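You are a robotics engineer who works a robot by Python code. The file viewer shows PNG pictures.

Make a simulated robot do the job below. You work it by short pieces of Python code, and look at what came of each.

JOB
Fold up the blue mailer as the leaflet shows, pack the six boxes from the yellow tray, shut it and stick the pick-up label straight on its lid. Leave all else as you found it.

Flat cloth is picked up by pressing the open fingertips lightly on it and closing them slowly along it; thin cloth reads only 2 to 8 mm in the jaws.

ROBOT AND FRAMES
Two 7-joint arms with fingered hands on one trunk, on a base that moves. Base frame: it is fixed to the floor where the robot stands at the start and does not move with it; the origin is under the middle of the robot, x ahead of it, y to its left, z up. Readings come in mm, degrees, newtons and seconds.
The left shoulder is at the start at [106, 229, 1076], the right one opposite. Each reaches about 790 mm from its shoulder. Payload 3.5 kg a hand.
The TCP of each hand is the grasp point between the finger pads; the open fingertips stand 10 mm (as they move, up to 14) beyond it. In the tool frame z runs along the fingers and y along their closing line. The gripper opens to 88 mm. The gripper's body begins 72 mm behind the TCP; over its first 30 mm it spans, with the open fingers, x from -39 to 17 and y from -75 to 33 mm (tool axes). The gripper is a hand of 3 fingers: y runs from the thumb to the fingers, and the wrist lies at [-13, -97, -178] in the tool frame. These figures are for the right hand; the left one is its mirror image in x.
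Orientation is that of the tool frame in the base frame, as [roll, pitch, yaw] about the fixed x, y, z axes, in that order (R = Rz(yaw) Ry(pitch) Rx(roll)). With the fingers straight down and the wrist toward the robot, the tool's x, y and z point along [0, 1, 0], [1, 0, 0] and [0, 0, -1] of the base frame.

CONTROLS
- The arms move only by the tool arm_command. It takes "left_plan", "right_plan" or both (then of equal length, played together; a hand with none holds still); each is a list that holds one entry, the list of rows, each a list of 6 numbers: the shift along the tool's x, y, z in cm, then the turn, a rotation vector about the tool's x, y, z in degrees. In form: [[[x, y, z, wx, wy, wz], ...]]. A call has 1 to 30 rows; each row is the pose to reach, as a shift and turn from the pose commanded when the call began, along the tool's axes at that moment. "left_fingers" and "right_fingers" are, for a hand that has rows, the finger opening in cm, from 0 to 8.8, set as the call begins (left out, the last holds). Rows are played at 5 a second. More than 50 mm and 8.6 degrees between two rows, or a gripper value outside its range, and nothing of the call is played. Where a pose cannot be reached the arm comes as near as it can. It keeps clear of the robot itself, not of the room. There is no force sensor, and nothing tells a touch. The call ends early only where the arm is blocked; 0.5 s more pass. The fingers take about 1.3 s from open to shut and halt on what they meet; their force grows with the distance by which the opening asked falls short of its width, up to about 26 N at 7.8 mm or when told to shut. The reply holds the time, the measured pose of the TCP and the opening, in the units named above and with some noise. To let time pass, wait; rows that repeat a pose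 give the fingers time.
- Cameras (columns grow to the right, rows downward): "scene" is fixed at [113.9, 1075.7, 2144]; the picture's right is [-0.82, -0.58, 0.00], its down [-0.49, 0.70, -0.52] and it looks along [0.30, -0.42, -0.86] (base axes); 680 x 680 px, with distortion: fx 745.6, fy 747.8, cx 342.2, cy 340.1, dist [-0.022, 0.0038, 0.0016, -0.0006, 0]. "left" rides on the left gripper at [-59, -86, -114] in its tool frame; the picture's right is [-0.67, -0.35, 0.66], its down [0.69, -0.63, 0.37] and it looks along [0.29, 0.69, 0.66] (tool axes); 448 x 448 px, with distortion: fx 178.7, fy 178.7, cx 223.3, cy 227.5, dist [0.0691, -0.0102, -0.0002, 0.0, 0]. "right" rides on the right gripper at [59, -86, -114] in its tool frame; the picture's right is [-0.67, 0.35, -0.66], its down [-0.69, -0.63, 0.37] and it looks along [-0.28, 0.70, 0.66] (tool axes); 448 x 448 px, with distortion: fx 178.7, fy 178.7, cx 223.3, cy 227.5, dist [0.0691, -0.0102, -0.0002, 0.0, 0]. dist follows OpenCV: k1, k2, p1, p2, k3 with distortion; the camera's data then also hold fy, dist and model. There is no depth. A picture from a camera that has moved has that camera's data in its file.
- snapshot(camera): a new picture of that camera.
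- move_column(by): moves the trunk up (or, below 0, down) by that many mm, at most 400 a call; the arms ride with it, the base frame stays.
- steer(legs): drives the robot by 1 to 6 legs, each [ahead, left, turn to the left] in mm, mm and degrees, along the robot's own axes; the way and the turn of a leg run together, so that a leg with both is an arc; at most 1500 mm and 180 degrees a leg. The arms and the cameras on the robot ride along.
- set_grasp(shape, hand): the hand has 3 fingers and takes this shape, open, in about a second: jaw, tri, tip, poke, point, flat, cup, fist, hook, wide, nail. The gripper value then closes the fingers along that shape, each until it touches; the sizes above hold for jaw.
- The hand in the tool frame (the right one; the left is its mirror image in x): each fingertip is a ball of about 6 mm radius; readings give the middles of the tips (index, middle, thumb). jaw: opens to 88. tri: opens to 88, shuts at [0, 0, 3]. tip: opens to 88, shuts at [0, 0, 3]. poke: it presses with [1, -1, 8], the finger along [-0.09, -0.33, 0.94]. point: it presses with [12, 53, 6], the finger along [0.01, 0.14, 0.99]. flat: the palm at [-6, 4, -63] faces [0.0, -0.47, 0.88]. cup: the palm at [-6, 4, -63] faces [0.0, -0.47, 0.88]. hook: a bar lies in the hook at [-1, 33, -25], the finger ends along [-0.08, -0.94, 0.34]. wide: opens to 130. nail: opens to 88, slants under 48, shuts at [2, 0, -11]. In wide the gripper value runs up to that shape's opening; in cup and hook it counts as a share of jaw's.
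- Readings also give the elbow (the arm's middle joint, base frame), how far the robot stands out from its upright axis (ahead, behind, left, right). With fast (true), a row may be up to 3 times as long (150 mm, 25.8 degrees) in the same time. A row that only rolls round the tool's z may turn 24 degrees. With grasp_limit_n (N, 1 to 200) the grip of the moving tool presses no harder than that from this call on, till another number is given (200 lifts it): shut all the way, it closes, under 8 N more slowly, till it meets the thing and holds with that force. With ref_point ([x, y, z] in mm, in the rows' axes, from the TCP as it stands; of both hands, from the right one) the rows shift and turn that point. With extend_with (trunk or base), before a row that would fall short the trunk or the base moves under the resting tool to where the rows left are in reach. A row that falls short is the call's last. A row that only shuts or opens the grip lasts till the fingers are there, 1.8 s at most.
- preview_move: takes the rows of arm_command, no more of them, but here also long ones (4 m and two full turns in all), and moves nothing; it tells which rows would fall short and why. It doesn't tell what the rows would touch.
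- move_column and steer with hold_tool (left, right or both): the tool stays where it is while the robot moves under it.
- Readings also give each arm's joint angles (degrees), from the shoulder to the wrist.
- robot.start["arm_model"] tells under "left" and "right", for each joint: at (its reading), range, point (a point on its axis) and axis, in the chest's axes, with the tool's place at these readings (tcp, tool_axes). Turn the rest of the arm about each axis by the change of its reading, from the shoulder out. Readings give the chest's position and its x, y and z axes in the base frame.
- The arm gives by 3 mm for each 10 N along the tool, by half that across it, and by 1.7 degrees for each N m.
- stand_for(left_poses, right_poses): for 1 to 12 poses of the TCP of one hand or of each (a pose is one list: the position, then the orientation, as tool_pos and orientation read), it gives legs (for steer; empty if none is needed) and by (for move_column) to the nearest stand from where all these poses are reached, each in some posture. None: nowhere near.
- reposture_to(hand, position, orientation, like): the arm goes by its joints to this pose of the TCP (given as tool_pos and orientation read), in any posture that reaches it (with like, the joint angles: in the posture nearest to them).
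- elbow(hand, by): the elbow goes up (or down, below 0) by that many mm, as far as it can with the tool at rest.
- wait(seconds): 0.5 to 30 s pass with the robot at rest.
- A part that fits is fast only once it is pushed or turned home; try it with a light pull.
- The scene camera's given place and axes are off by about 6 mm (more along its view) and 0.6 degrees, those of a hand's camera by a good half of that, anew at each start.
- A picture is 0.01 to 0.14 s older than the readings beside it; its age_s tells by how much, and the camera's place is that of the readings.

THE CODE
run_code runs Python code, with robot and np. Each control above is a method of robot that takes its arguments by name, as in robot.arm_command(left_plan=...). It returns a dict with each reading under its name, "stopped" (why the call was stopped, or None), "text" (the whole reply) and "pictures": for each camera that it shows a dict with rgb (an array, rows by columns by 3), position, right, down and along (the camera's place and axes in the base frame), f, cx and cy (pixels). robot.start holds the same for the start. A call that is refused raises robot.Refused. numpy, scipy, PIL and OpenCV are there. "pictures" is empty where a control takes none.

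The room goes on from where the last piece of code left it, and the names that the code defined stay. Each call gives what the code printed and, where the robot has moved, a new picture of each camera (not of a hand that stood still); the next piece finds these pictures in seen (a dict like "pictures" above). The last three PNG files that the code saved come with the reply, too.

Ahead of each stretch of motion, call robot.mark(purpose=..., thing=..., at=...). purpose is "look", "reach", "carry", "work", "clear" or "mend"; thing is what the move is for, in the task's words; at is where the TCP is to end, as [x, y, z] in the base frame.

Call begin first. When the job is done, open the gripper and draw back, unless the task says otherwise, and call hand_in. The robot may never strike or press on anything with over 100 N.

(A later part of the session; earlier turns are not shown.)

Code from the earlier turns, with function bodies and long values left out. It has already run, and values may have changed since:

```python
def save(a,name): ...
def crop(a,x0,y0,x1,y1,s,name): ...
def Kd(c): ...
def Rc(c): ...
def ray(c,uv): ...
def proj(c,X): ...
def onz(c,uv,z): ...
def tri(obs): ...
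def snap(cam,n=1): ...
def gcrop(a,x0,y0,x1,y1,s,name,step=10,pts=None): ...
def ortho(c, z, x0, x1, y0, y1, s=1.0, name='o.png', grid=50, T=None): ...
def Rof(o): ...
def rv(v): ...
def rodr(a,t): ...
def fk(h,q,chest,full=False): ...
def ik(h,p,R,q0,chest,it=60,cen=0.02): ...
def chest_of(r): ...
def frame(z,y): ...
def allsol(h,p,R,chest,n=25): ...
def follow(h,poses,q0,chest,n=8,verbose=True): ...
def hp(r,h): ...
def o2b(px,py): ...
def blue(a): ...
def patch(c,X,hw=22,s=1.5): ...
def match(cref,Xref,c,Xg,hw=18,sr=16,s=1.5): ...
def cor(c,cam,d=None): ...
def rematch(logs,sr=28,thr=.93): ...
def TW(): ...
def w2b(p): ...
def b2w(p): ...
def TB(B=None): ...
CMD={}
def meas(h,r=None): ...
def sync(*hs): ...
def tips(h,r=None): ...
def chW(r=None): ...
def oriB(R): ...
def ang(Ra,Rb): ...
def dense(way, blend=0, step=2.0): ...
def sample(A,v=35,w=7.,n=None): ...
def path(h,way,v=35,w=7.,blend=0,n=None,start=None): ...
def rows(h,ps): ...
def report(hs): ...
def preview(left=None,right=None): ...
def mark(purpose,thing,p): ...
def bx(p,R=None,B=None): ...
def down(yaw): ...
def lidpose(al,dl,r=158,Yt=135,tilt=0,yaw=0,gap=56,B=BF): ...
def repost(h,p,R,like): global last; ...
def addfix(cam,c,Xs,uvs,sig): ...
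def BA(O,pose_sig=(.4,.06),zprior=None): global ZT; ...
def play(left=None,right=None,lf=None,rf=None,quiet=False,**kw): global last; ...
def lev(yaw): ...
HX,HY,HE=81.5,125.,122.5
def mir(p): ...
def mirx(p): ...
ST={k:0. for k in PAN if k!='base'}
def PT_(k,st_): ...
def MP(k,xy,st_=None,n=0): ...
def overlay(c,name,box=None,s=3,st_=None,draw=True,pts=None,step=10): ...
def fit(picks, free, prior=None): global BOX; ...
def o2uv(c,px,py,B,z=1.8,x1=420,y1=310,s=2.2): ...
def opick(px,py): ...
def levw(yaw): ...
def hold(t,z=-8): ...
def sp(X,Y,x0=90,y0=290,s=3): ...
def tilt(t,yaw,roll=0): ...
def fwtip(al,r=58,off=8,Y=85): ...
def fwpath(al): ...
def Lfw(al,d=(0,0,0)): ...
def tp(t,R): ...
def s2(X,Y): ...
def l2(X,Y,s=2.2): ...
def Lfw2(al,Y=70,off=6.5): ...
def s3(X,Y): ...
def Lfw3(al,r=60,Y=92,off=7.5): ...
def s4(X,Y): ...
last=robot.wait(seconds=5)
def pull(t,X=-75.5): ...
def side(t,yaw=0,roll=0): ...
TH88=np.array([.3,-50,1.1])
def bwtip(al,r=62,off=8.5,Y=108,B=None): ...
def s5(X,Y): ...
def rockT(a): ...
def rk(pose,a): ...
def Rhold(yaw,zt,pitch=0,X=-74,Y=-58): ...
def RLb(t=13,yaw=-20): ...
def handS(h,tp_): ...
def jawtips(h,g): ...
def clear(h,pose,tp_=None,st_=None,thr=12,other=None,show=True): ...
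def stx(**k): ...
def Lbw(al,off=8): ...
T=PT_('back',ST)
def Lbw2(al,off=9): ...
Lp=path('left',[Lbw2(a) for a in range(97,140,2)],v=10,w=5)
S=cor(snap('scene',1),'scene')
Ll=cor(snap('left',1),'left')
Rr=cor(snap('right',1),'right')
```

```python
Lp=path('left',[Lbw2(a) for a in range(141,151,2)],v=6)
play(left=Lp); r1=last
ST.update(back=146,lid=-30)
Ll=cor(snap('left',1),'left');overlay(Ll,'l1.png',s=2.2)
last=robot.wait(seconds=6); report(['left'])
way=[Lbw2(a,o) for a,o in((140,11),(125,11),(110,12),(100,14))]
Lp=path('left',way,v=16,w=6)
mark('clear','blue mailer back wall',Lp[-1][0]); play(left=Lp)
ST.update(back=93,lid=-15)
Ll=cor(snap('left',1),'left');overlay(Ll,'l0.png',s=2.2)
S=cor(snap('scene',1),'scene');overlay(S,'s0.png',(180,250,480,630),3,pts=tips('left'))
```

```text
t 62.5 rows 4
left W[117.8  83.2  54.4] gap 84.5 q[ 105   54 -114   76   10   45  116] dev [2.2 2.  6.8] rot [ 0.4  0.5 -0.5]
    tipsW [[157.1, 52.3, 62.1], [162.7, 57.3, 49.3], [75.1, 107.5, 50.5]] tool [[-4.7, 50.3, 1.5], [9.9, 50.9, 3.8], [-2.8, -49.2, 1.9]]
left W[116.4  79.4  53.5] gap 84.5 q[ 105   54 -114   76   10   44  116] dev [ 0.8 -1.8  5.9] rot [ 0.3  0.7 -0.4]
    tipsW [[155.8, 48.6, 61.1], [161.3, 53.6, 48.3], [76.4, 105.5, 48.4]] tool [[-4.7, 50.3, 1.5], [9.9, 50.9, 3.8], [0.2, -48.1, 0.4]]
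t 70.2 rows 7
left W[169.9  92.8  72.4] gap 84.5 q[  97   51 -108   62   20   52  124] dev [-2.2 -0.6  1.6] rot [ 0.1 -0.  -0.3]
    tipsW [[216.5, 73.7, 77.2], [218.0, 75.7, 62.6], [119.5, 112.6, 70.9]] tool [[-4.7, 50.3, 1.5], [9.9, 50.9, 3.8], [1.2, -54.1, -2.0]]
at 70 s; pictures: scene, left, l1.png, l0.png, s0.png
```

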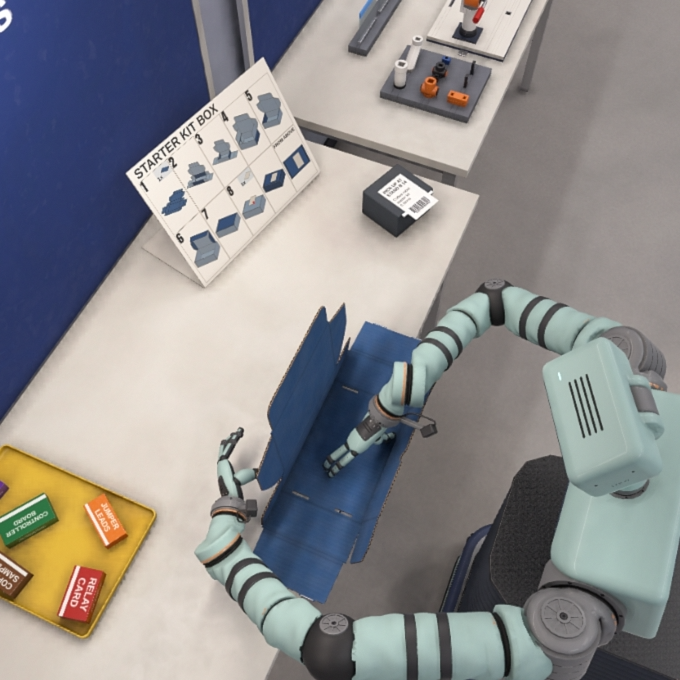

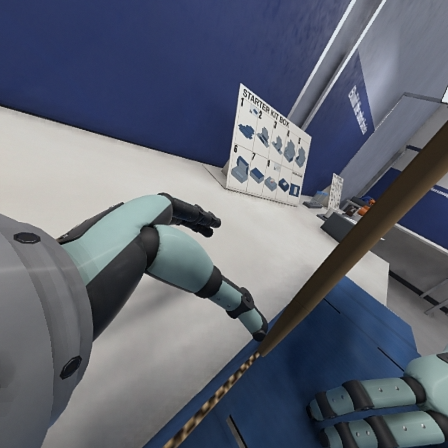

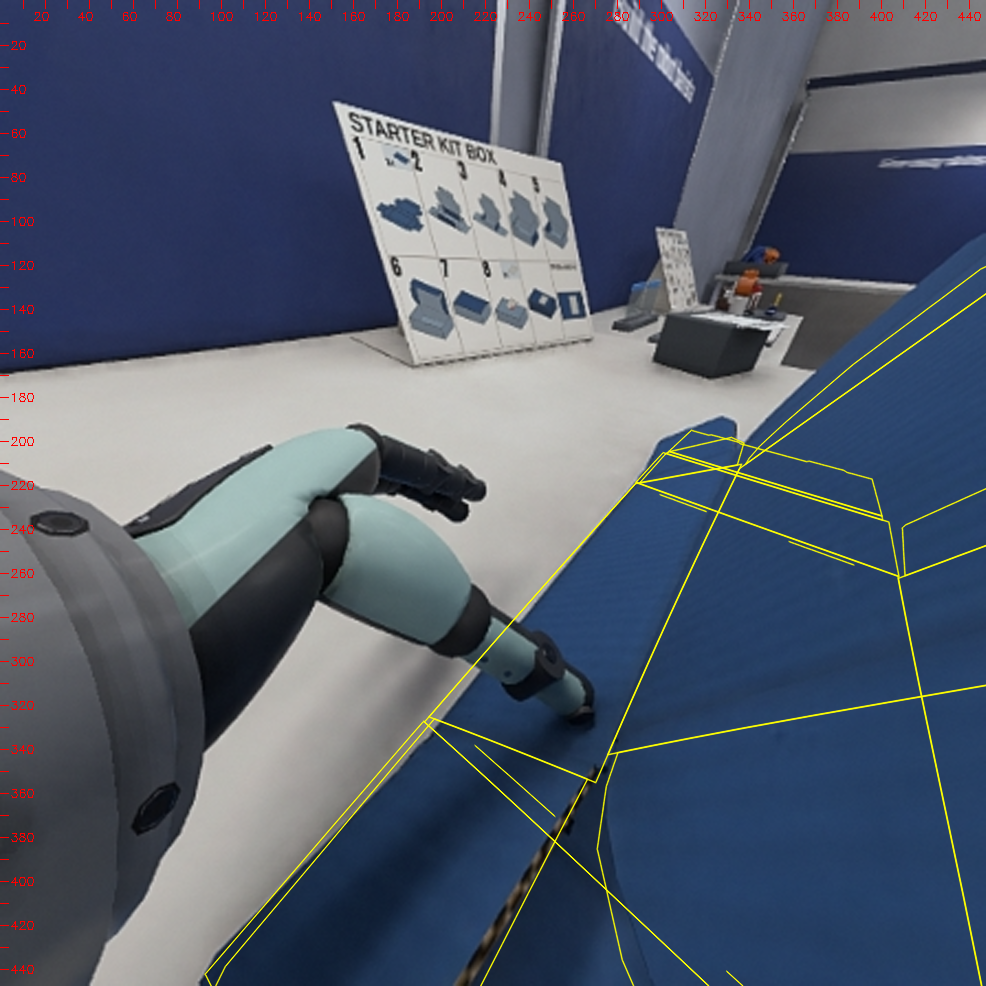

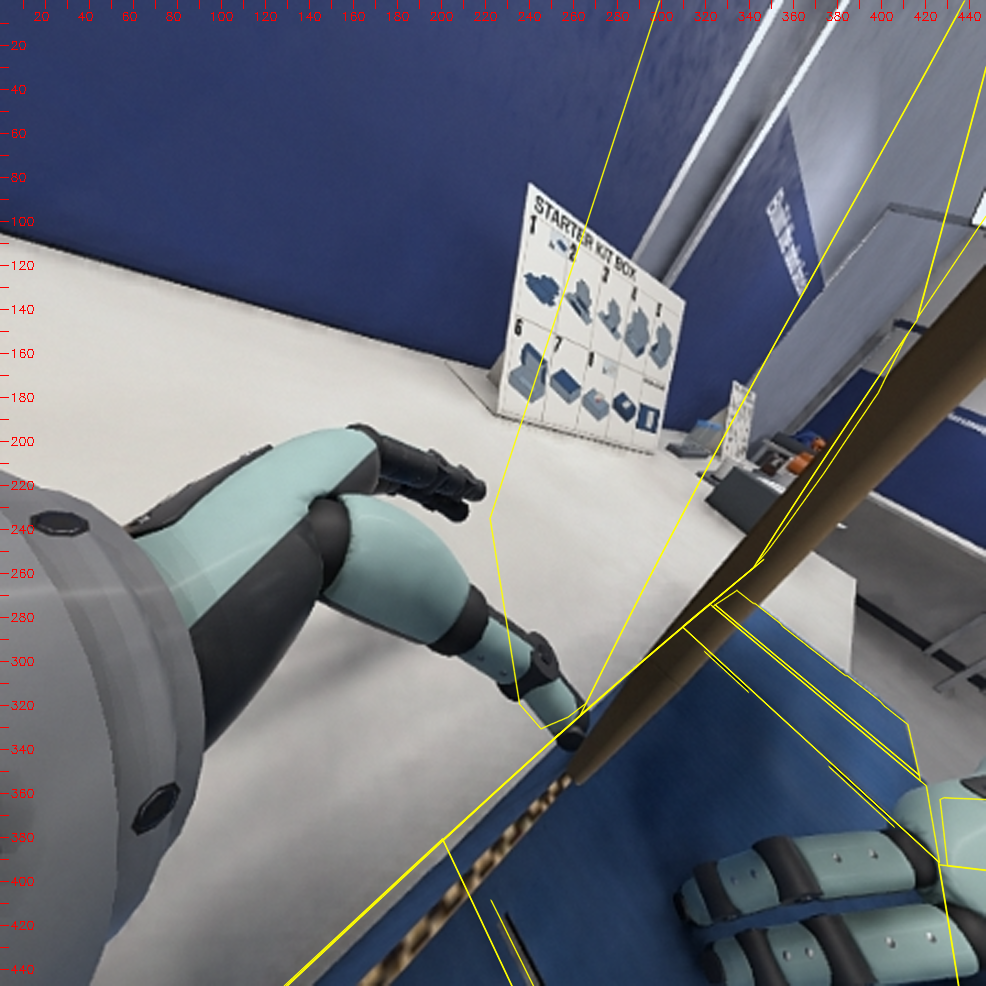

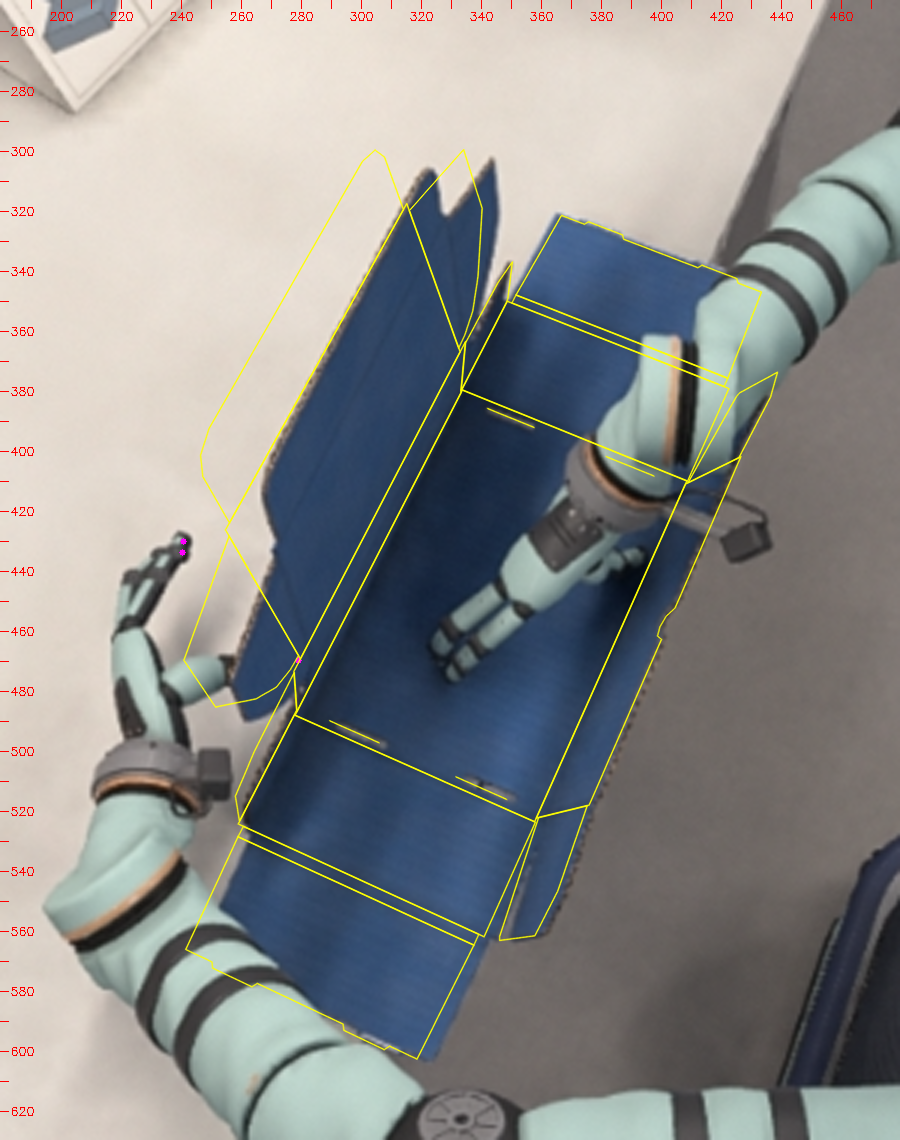

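```python
def Lb3(al,r,Y,off,t=14,yaw=-10,roll=0):
    R=side(t,yaw,roll); return bwtip(al,r,off,Y)-R@TH88,R
way=[Lb3(88,66,112,13,15,-14),Lb3(75,63,125,14,14,-8),Lb3(62,58,150,15,12,-4),Lb3(56,55,172,16,10,0)]
Lp=path('left',way,v=16,w=6,blend=6)
for p,a in zip(way,(85,72,60,56)): clear('left',p,88,st_=stx(back=a,lid=-9))
t=preview(left=Lp)
mark('reach','blue mailer left back ear',Lp[-1][0]); play(left=Lp)
ST.update(back=65,lid=-9)
Ll=cor(snap('left',1),'left');overlay(Ll,'l0.png',s=2.2)
S=cor(snap('scene',1),'scene');overlay(S,'s0.png',(160,250,480,630),3,pts=tips('left'))
Rr=cor(snap('right',1),'right');overlay(Rr,'r0.png',s=2.2)
```

```text
thbT-back 2, thb-back 3, thb-eBL 4, thb-lid 5, thbT-lid 5, thb-dL 7, thbT-eBL 7, thbT-dL 8
    thbT-eBL 3, thb-eBL 3, thbT-back 3, thb-back 5, thb-dL 11, thbT-lid 12, thbT-dL 12
    thb-eBL 4, thbT-eBL 5
    thb-eBL 6, thbT-eBL 8, flange-table 10, wrist-table 12
every row is in reach
t 72.4 rows 8
left W[217.  169.1  40.7] gap 86.4 q[ 85  53 -99  56  32  47 119] dev [-0.2 -2.   2. ] rot [-0.2 -0.3 -0.3]
    tipsW [[267.3, 166.6, 45.3], [268.0, 166.8, 30.6], [166.6, 168.1, 39.8]] tool [[-4.7, 50.3, 1.5], [9.9, 50.9, 3.8], [0.3, -50.4, 1.3]]
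at 72 s; pictures: scene, left, l0.png, s0.png, r0.png
```

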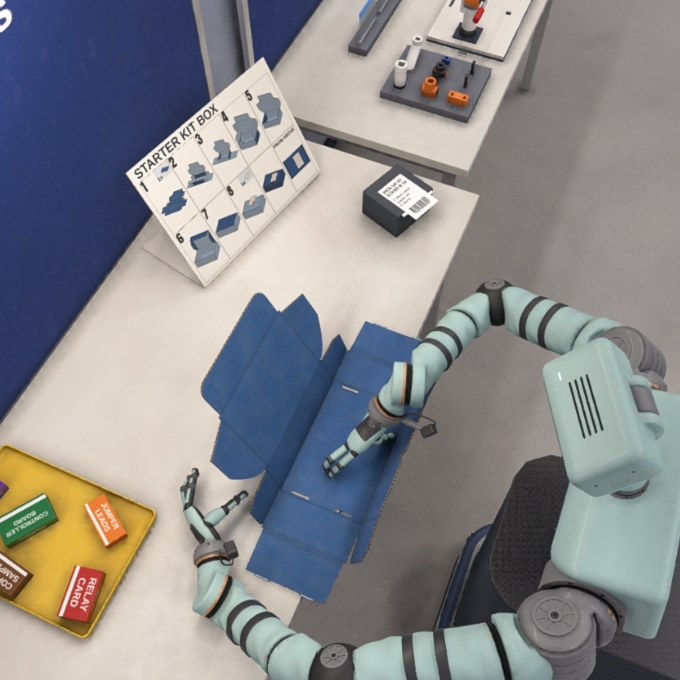

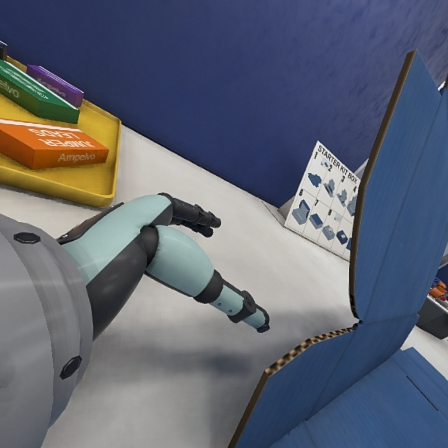

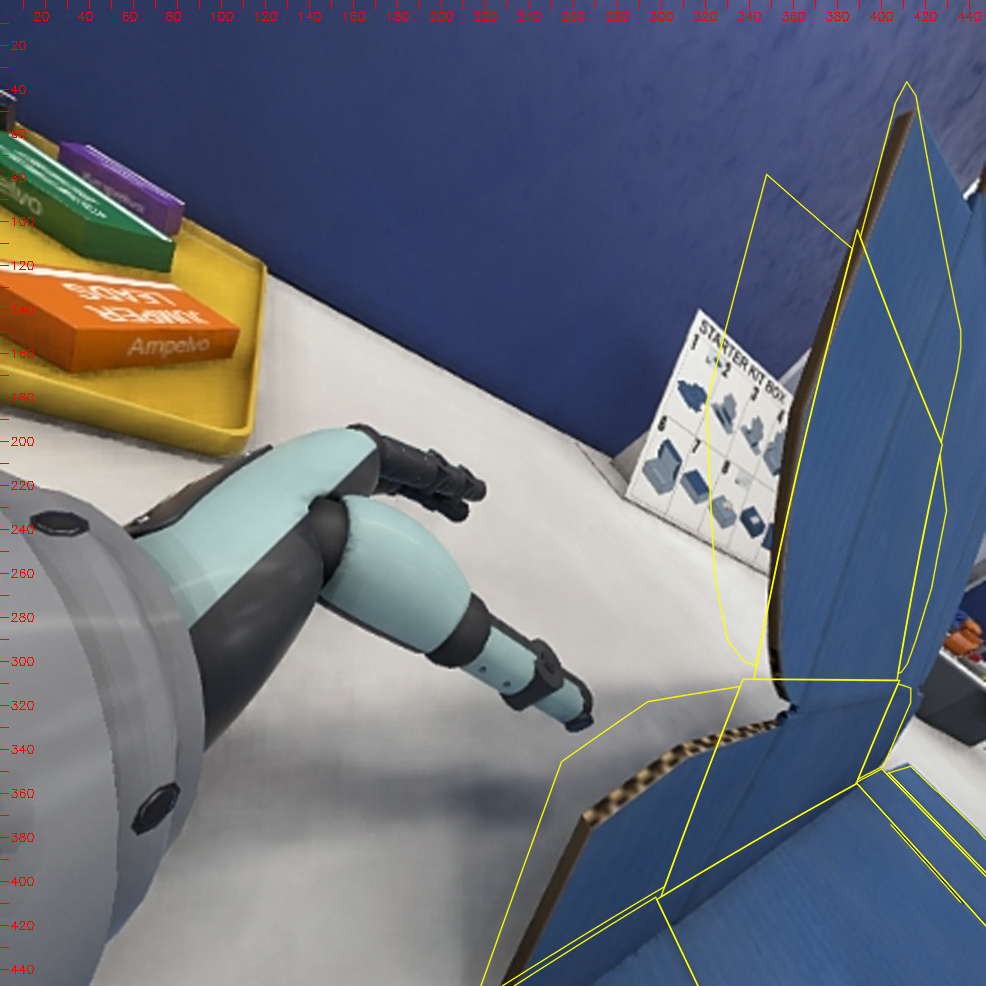

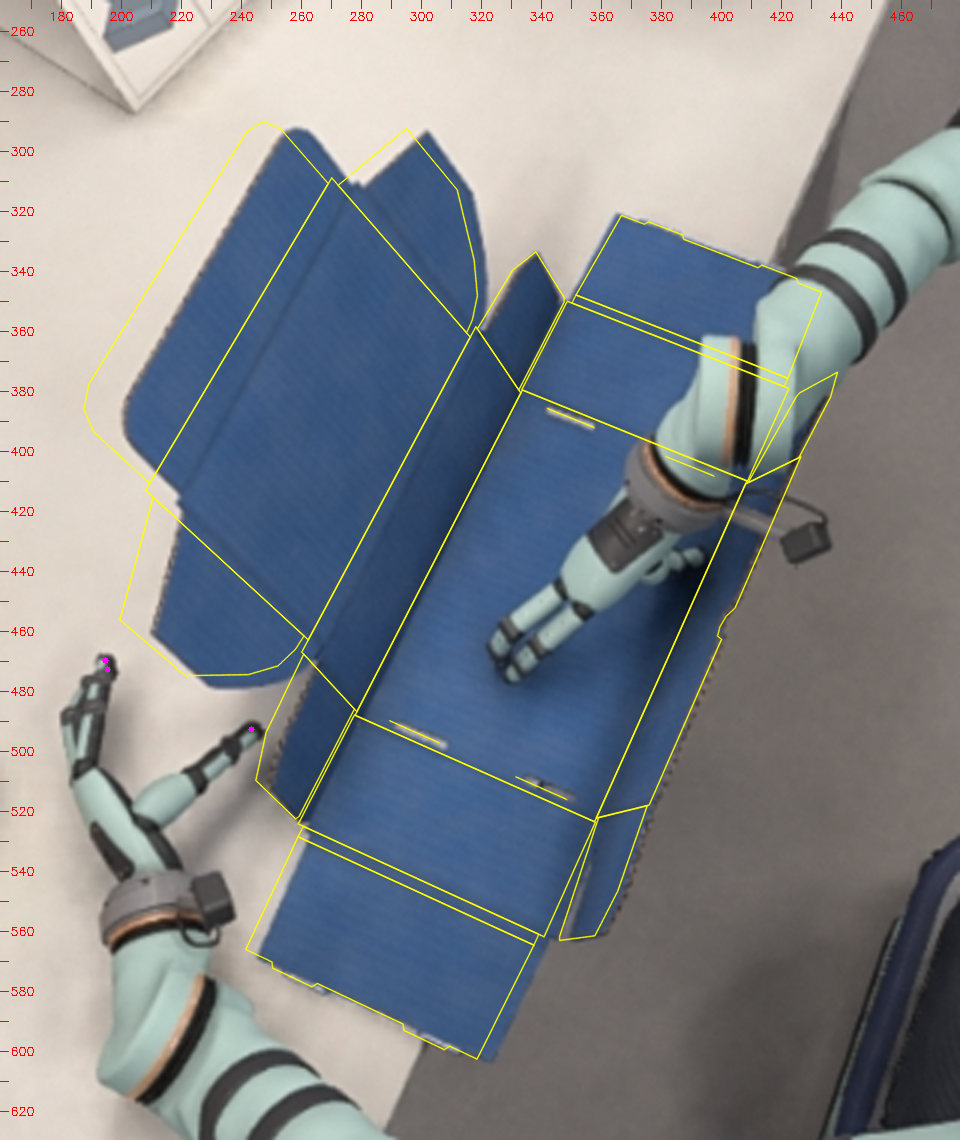

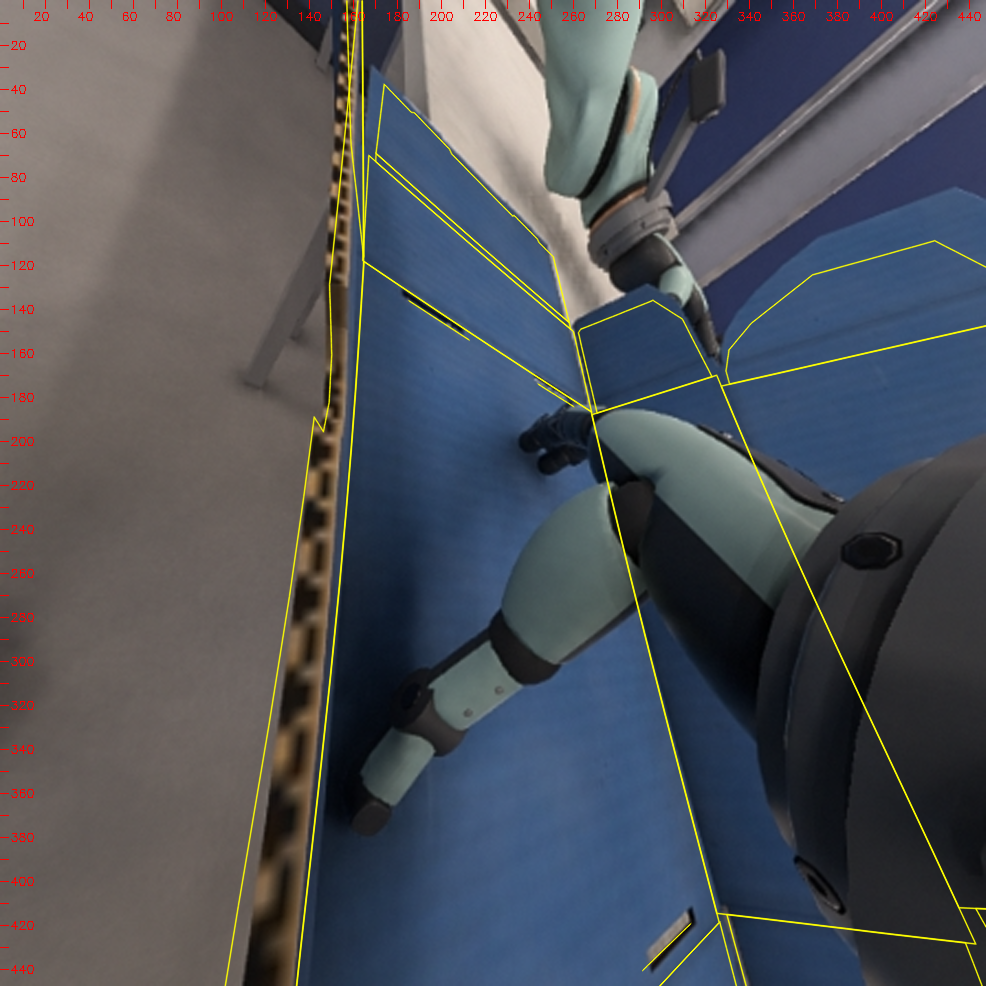

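```python
def s6(X,Y): return sp(X,Y,160,250,3)
fit([(S,'base',(43.2,119.3),s6(421,735)),(S,'base',(43.2,-119.3),s6(569,418)),(S,'iL',(75.5,280),s6(256,957)),(S,'iL',(-75.5,280),s6(494,1061)),(S,'iR',(75.5,-280),s6(617,212)),(S,'dR',(286,-180),s6(427,130)),(S,'dL',(286,180),s6(151,635)),
(Ll,'dL',(286,180),l2(905,114)),(Ll,'eBL',(138,199.5),l2(588,822)),(Ll,'lid',(158,114),l2(792,712)),(Rr,'eBL',(138,199.5),l2(647,283)),(Rr,'iL',(-75.5,280),l2(372,66)),(S,'eBR',(138,-199.5),s6(538,250)),(S,'eFL',(-138,199.5),s6(605,936))],['x','y','th','back','lid','eBL','eBR','front'])
overlay(Ll,'l0.png',s=2.2);overlay(S,'s0.png',(160,250,480,630),3,pts=tips('left'))
```

```text
{'x': 35.7, 'y': -0.3, 'th': 0.2, 'back': 70.4, 'lid': -9.0, 'eBL': -1.2, 'eBR': -1.1, 'front': 66.1} res [[0.1, -0.0], [0.6, -0.0], [0.4, -0.2], [-0.8, 0.1], [-0.0, 0.8], [-0.0, 0.6], [0.3, -0.3], [-0.2, -0.4], [-0.1, 0.3], [0.9, -2.1], [-0.5, 2.1], [-1.7, 1.7], [-0.1, 1.0], [0.3, -0.5]]
at 72 s; pictures: l0.png, s0.png
```

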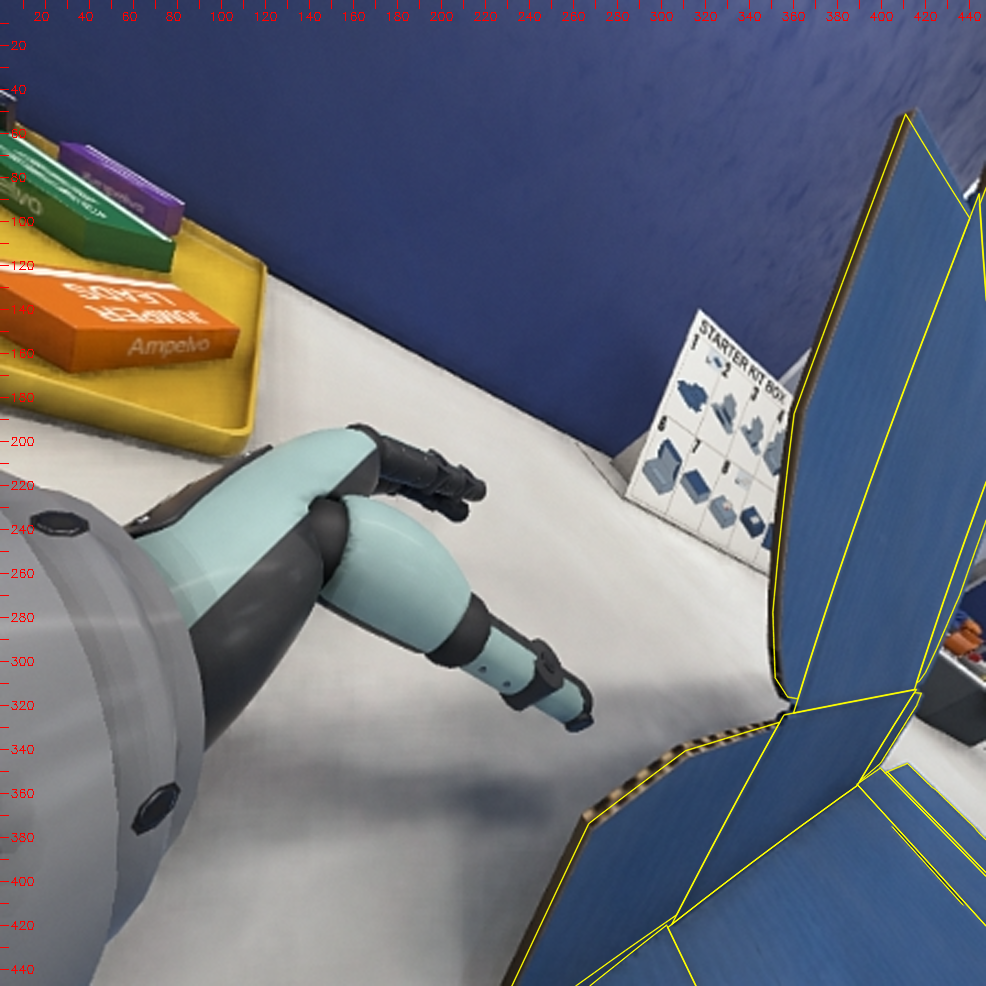

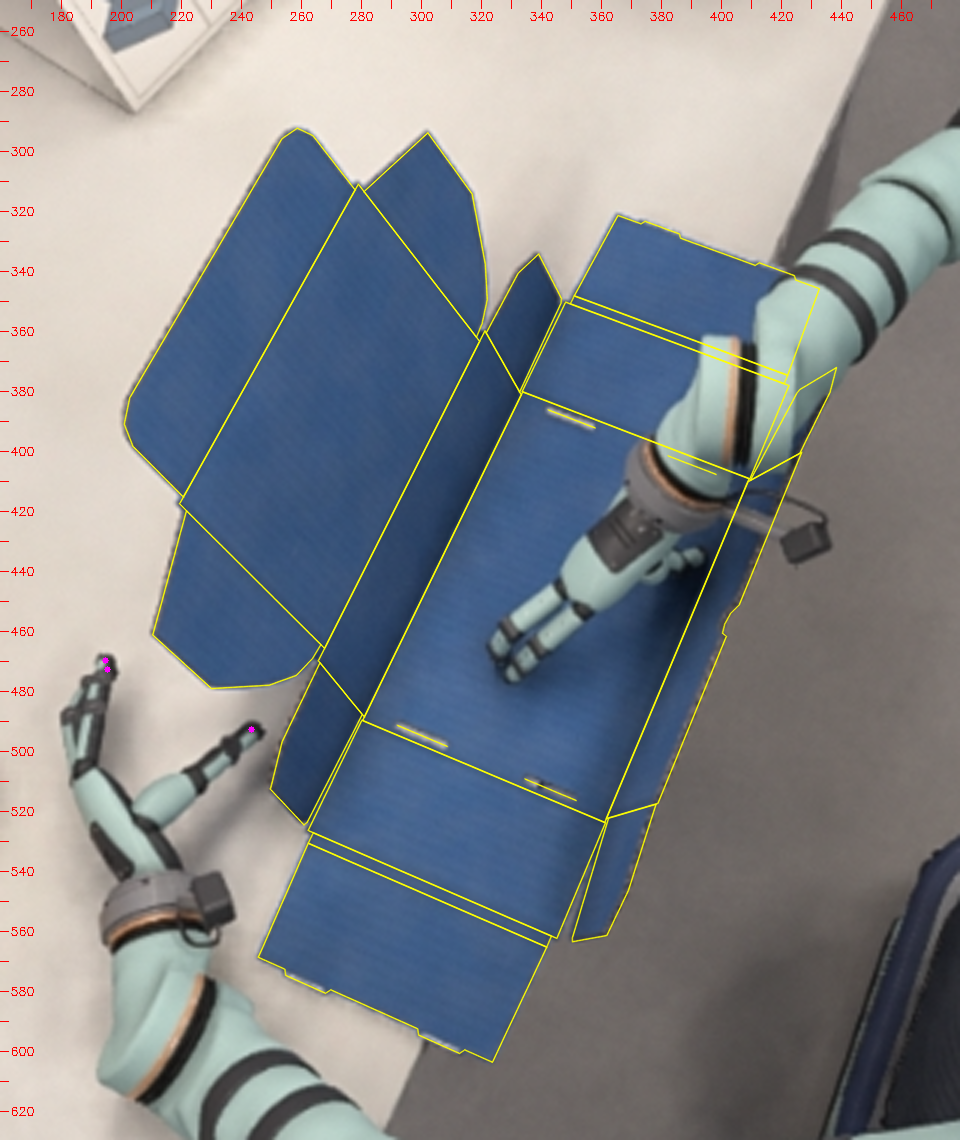

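```python
def earpt(wall,sg,al,phi,h=48,d=52,off=9,n_=None,Y_=None):
    a=np.radians(al);sx=1 if wall=='back' else -1
    er=np.array([sx*np.cos(a),0,np.sin(a)]);n=np.array([-sx*np.sin(a),0,np.cos(a)]);Y=np.array([0,sg,0.]);o=np.array([sx*HX,sg*HE,1.5])
    if n_ is not None: return bx(o+h*er+n_*n+(Y_-HE)*Y)
    f=np.radians(phi); return bx(o+h*er+d*(np.cos(f)*Y+np.sin(f)*n)-off*(-np.sin(f)*Y+np.cos(f)*n))
sync('left')
def LeB(phi,al=71,**k):
    R=side(10,np.interp(phi,[0,90],[0,3]),np.interp(phi,[0,90],[0,-18])); return earpt('back',1,al,phi,**k)-R@TH88,R
phis=[0,15,30,45,60,75,90,105,120,132,142]
for f in phis: print(f,end='');clear('left',LeB(f,al=71 if f<100 else 71-(f-100)*.15),88,st_=stx(eBL=f,back=71 if f<100 else 71-(f-100)*.15),other=('right',meas('right')),thr=8)
Re=LeB(142)[1]; pin=(earpt('back',1,72,0,h=47,n_=2.5,Y_=80)-Re@np.array([0,0,2]),Re)
clear('left',pin,6,st_=stx(eBL=175,back=72),thr=8)
Lp=path('left',[LeB(f,al=71 if f<100 else 71-(f-100)*.15) for f in range(0,143,4)],v=17,w=6); print(len(Lp)); t=preview(left=Lp+[pin])
```

```text
0    thb-eBL 0, thbT-eBL 1
15    thbT-eBL 1, thb-eBL 2
30    thbT-eBL 1, thb-eBL 3
45    thbT-eBL 1, thb-eBL 4
60    thbT-eBL 1, thb-eBL 5
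75    thbT-eBL 1, thb-eBL 5
90    thbT-eBL 2, thb-eBL 5
105    thbT-eBL 2, thb-eBL 5
120    thbT-eBL 2, thb-eBL 5
132    thbT-eBL 2, thb-eBL 5
142    thbT-eBL 2, thb-eBL 4
    midT-back -1, idxT-back -1, thbT-eBL 1, mid-back 2, idx-back 2, midT-eBL 3, idxT-eBL 3, thb-eBL 3, thbT-back 4, mid-eBL 5, idx-eBL 5, thb-back 7
11
every row is in reach
at 72 s; pictures: scene
```

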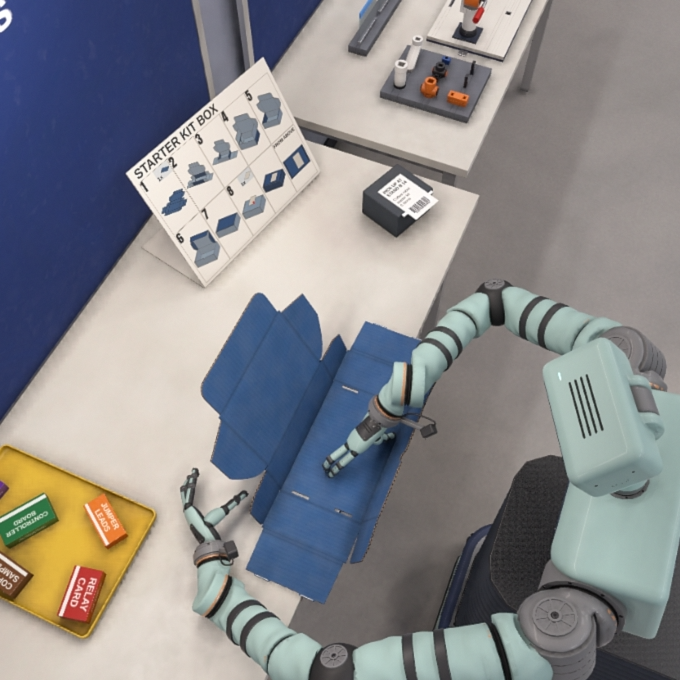

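```python
Lp=path('left',[LeB(f,al=71 if f<100 else 71-(f-100)*.15,d=np.interp(f,[0,140],[58,49])) for f in range(0,143,4)],v=17,w=6)
mark('work','blue mailer left back ear',pin[0]); play(left=Lp)
ST.update(eBL=140,back=65)
Ll=cor(snap('left',1),'left');overlay(Ll,'l0.png',s=2.2)
Rr=cor(snap('right',1),'right');overlay(Rr,'r0.png',(150,50,400,260),4)
```

```text
t 75.6 rows 11
left W[149.   98.7  46.9] gap 76.5 q[ 81  63 -85  92  65   6 114] dev [-0.7  1.8  0.4] rot [0.1 0.5 0.1]
    tipsW [[198.1, 101.8, 35.3], [194.0, 101.8, 21.0], [105.1, 93.1, 60.7]] tool [[-4.7, 50.3, 1.5], [9.9, 50.9, 3.8], [0.5, -46.4, 0.8]]
at 78 s; pictures: scene, left, l0.png, r0.png
```

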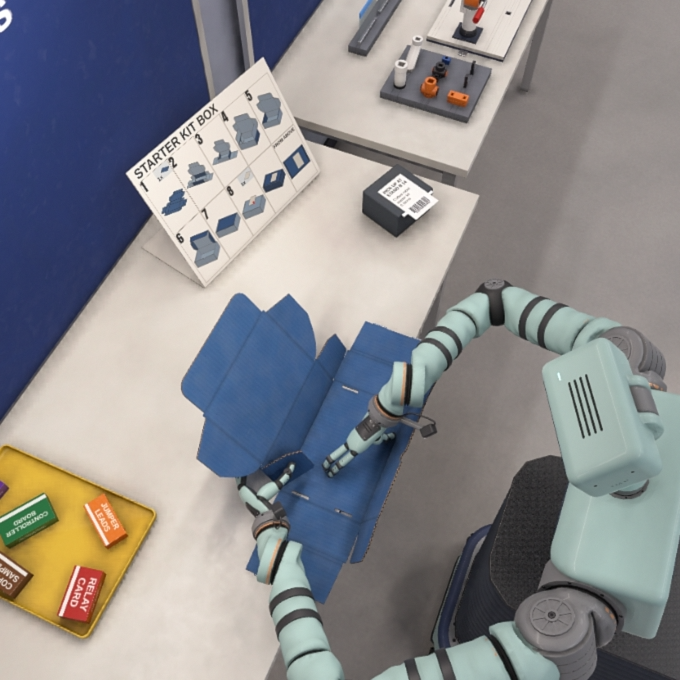

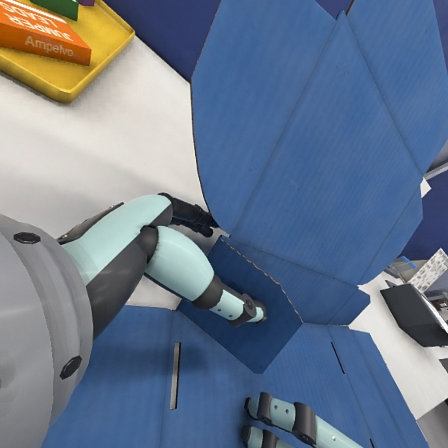

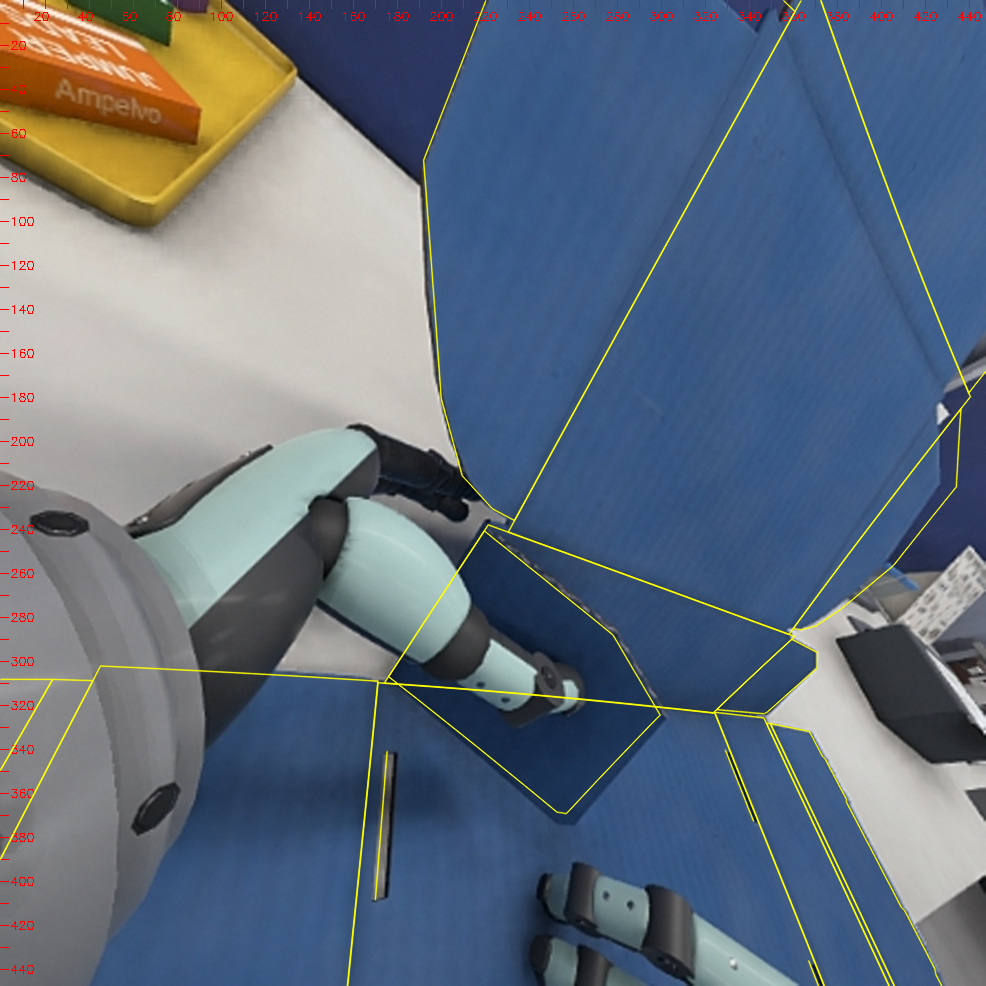

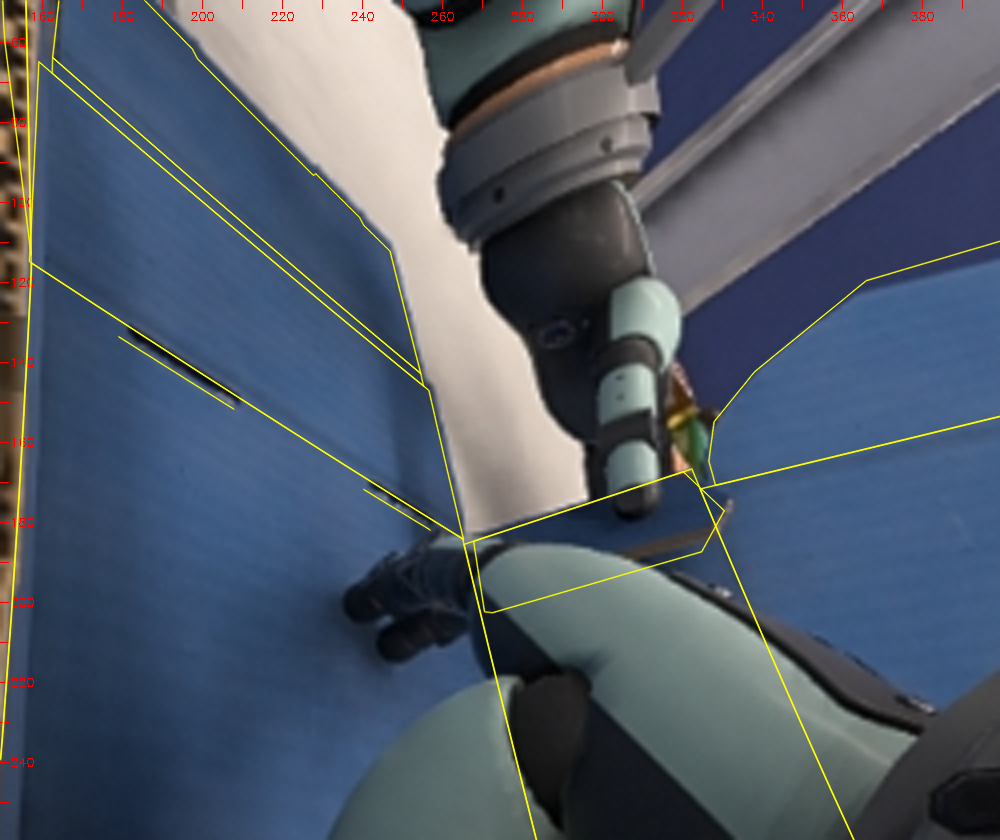

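```python
Lp=path('left',[pin],n=6)
play(left=Lp,lf=5,grasp_limit_n=10)
ST.update(eBL=170,back=72)
Ll=cor(snap('left',1),'left');overlay(Ll,'l0.png',(150,150,400,400),4)
```

```text
t 81.9 rows 6
left W[129.3  83.8  47. ] gap 42.1 q[ 67  61 -66  98  64  -7 112] dev [ 0.4  1.8 -0.4] rot [0.2 0.5 0.2]
    tipsW [[138.9, 80.6, 48.3], [137.3, 83.4, 34.8], [92.7, 77.0, 58.0]] tool [[-4.9, 8.3, 3.4], [8.7, 11.3, 2.9], [0.6, -38.7, 2.8]]
at 82 s; pictures: scene, left, l0.png
```

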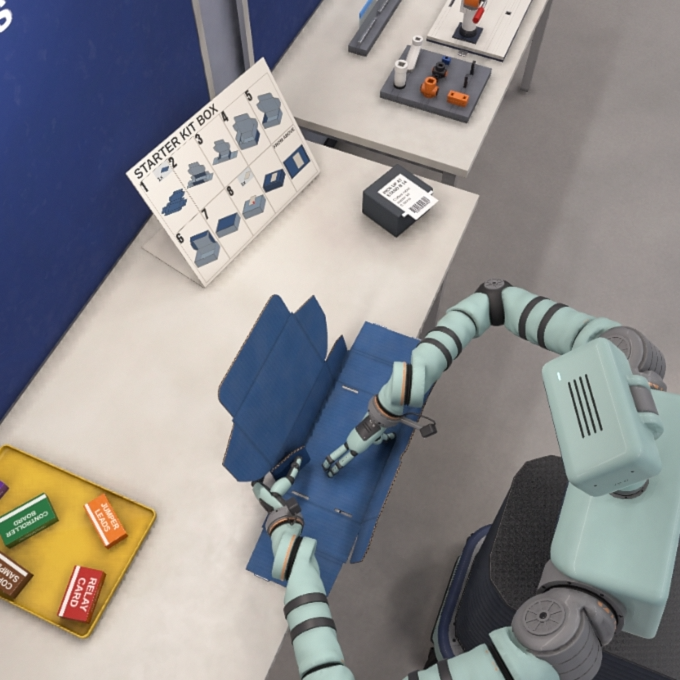

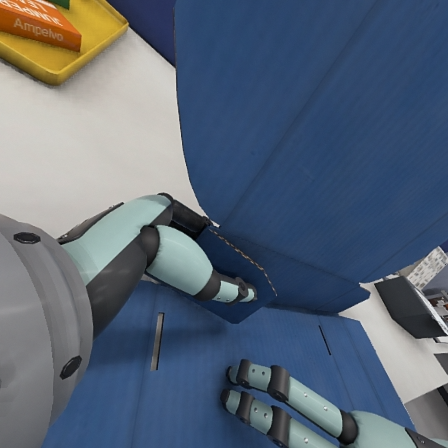

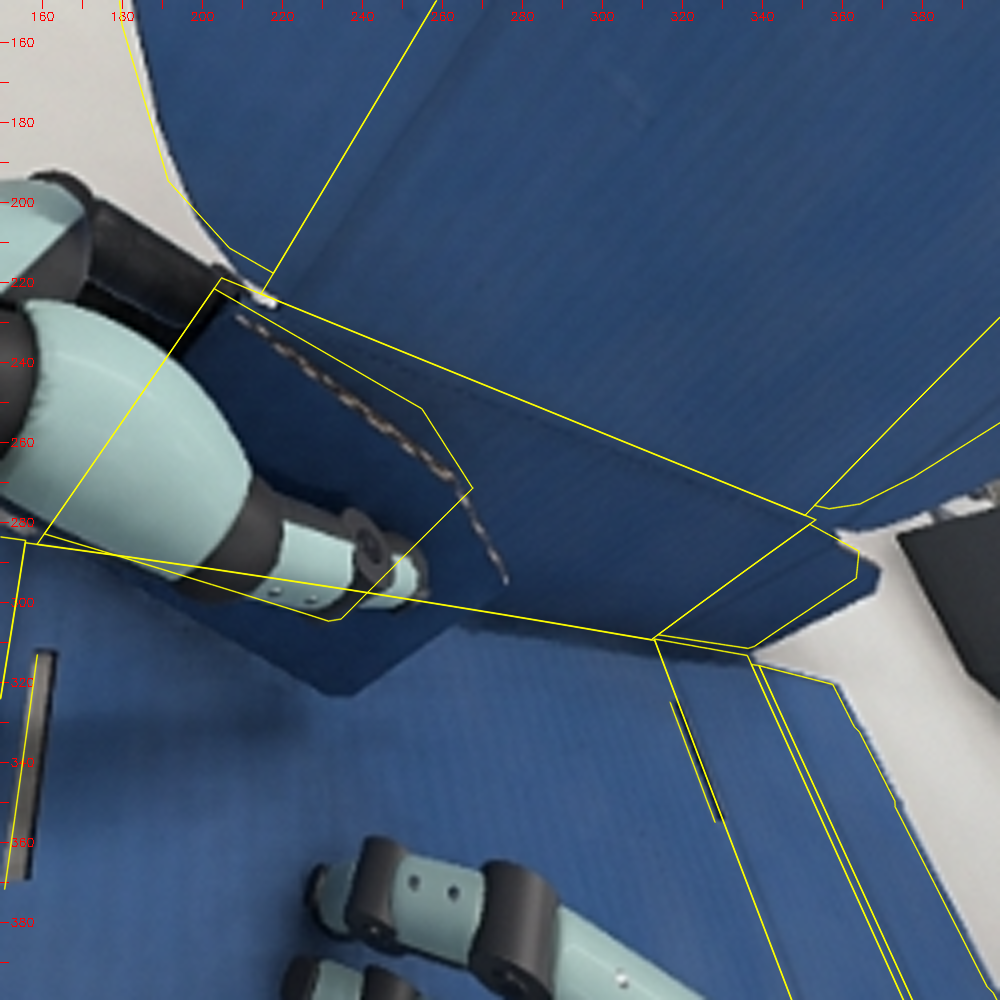

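```python
def l4(X,Y): return sp(X,Y,150,150,4)
ST.update(eBL=150,back=76)
fit([(Ll,'eBL',(138,199.5),l4(507,583)),(Ll,'eBL',(150.5,174),l4(451,477)),(Ll,'eBL',(86,199),l4(343,697)),(Ll,'eBL',(154,122.5),l4(232,314)),(Ll,'eBR',(138,-199.5),l4(880,588))],['back','eBL'])
S=cor(snap('scene',1),'scene');overlay(S,'s0.png',(200,400,350,560),6,pts=tips('left'));overlay(Ll,'l0.png',(150,150,400,400),4,pts=tips('left'))
```

```text
{'back': 77.6, 'eBL': 156.6} res [[-2.5, -0.1], [-2.8, 0.9], [-1.8, -0.1], [-3.1, -0.3], [-3.1, 0.4]]
at 82 s; pictures: s0.png, l0.png
```

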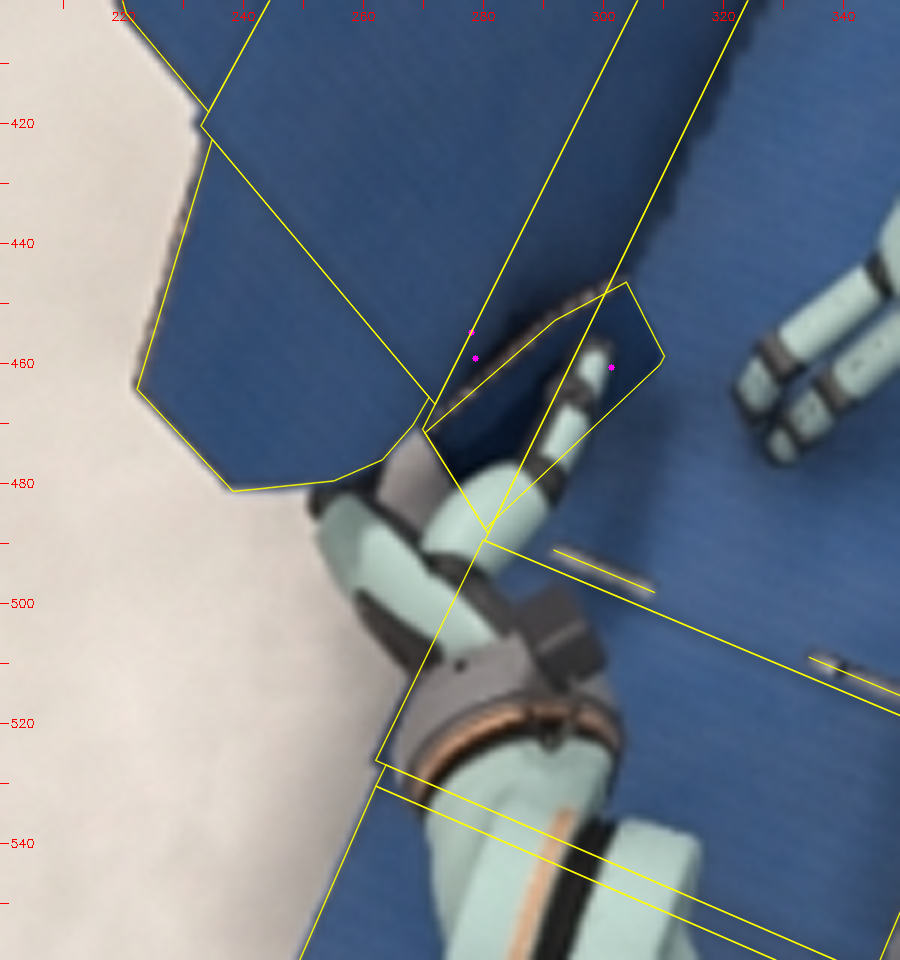

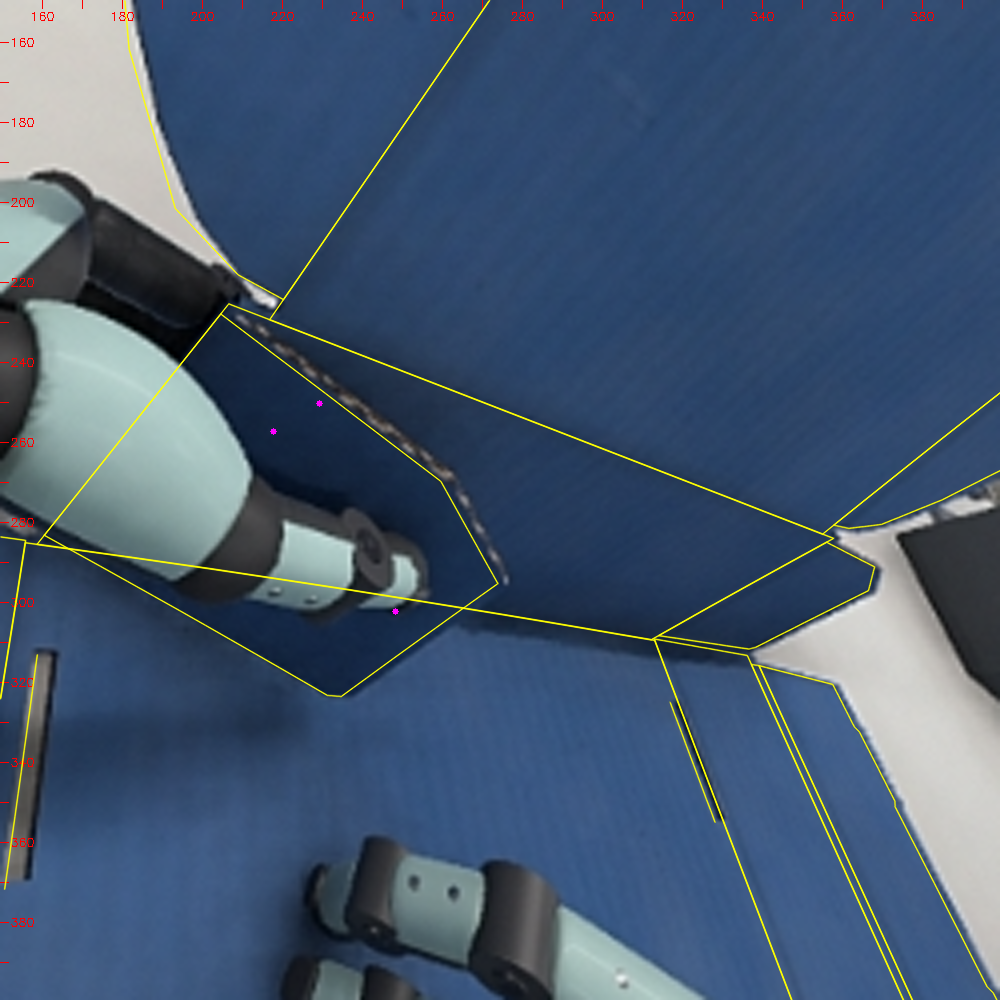

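```python
play(left=[CMD['left']],lf=2,grasp_limit_n=20)
Ll=cor(snap('left',1),'left');overlay(Ll,'l0.png',(150,150,400,400),4,pts=tips('left'))
```

```text
t 83.1 rows 1
left W[129.7  83.8  46.7] gap 5.5 q[ 67  61 -66  98  64  -7 112] dev [ 0.8  1.8 -0.7] rot [0.2 0.5 0.2]
    tipsW [[126.4, 82.0, 51.9], [126.2, 82.9, 37.6], [110.6, 80.0, 50.8]] tool [[-4.1, -4.9, 0.6], [9.5, -0.6, 2.3], [1.8, -19.7, 2.0]]
at 83 s; pictures: scene, left, l0.png
```

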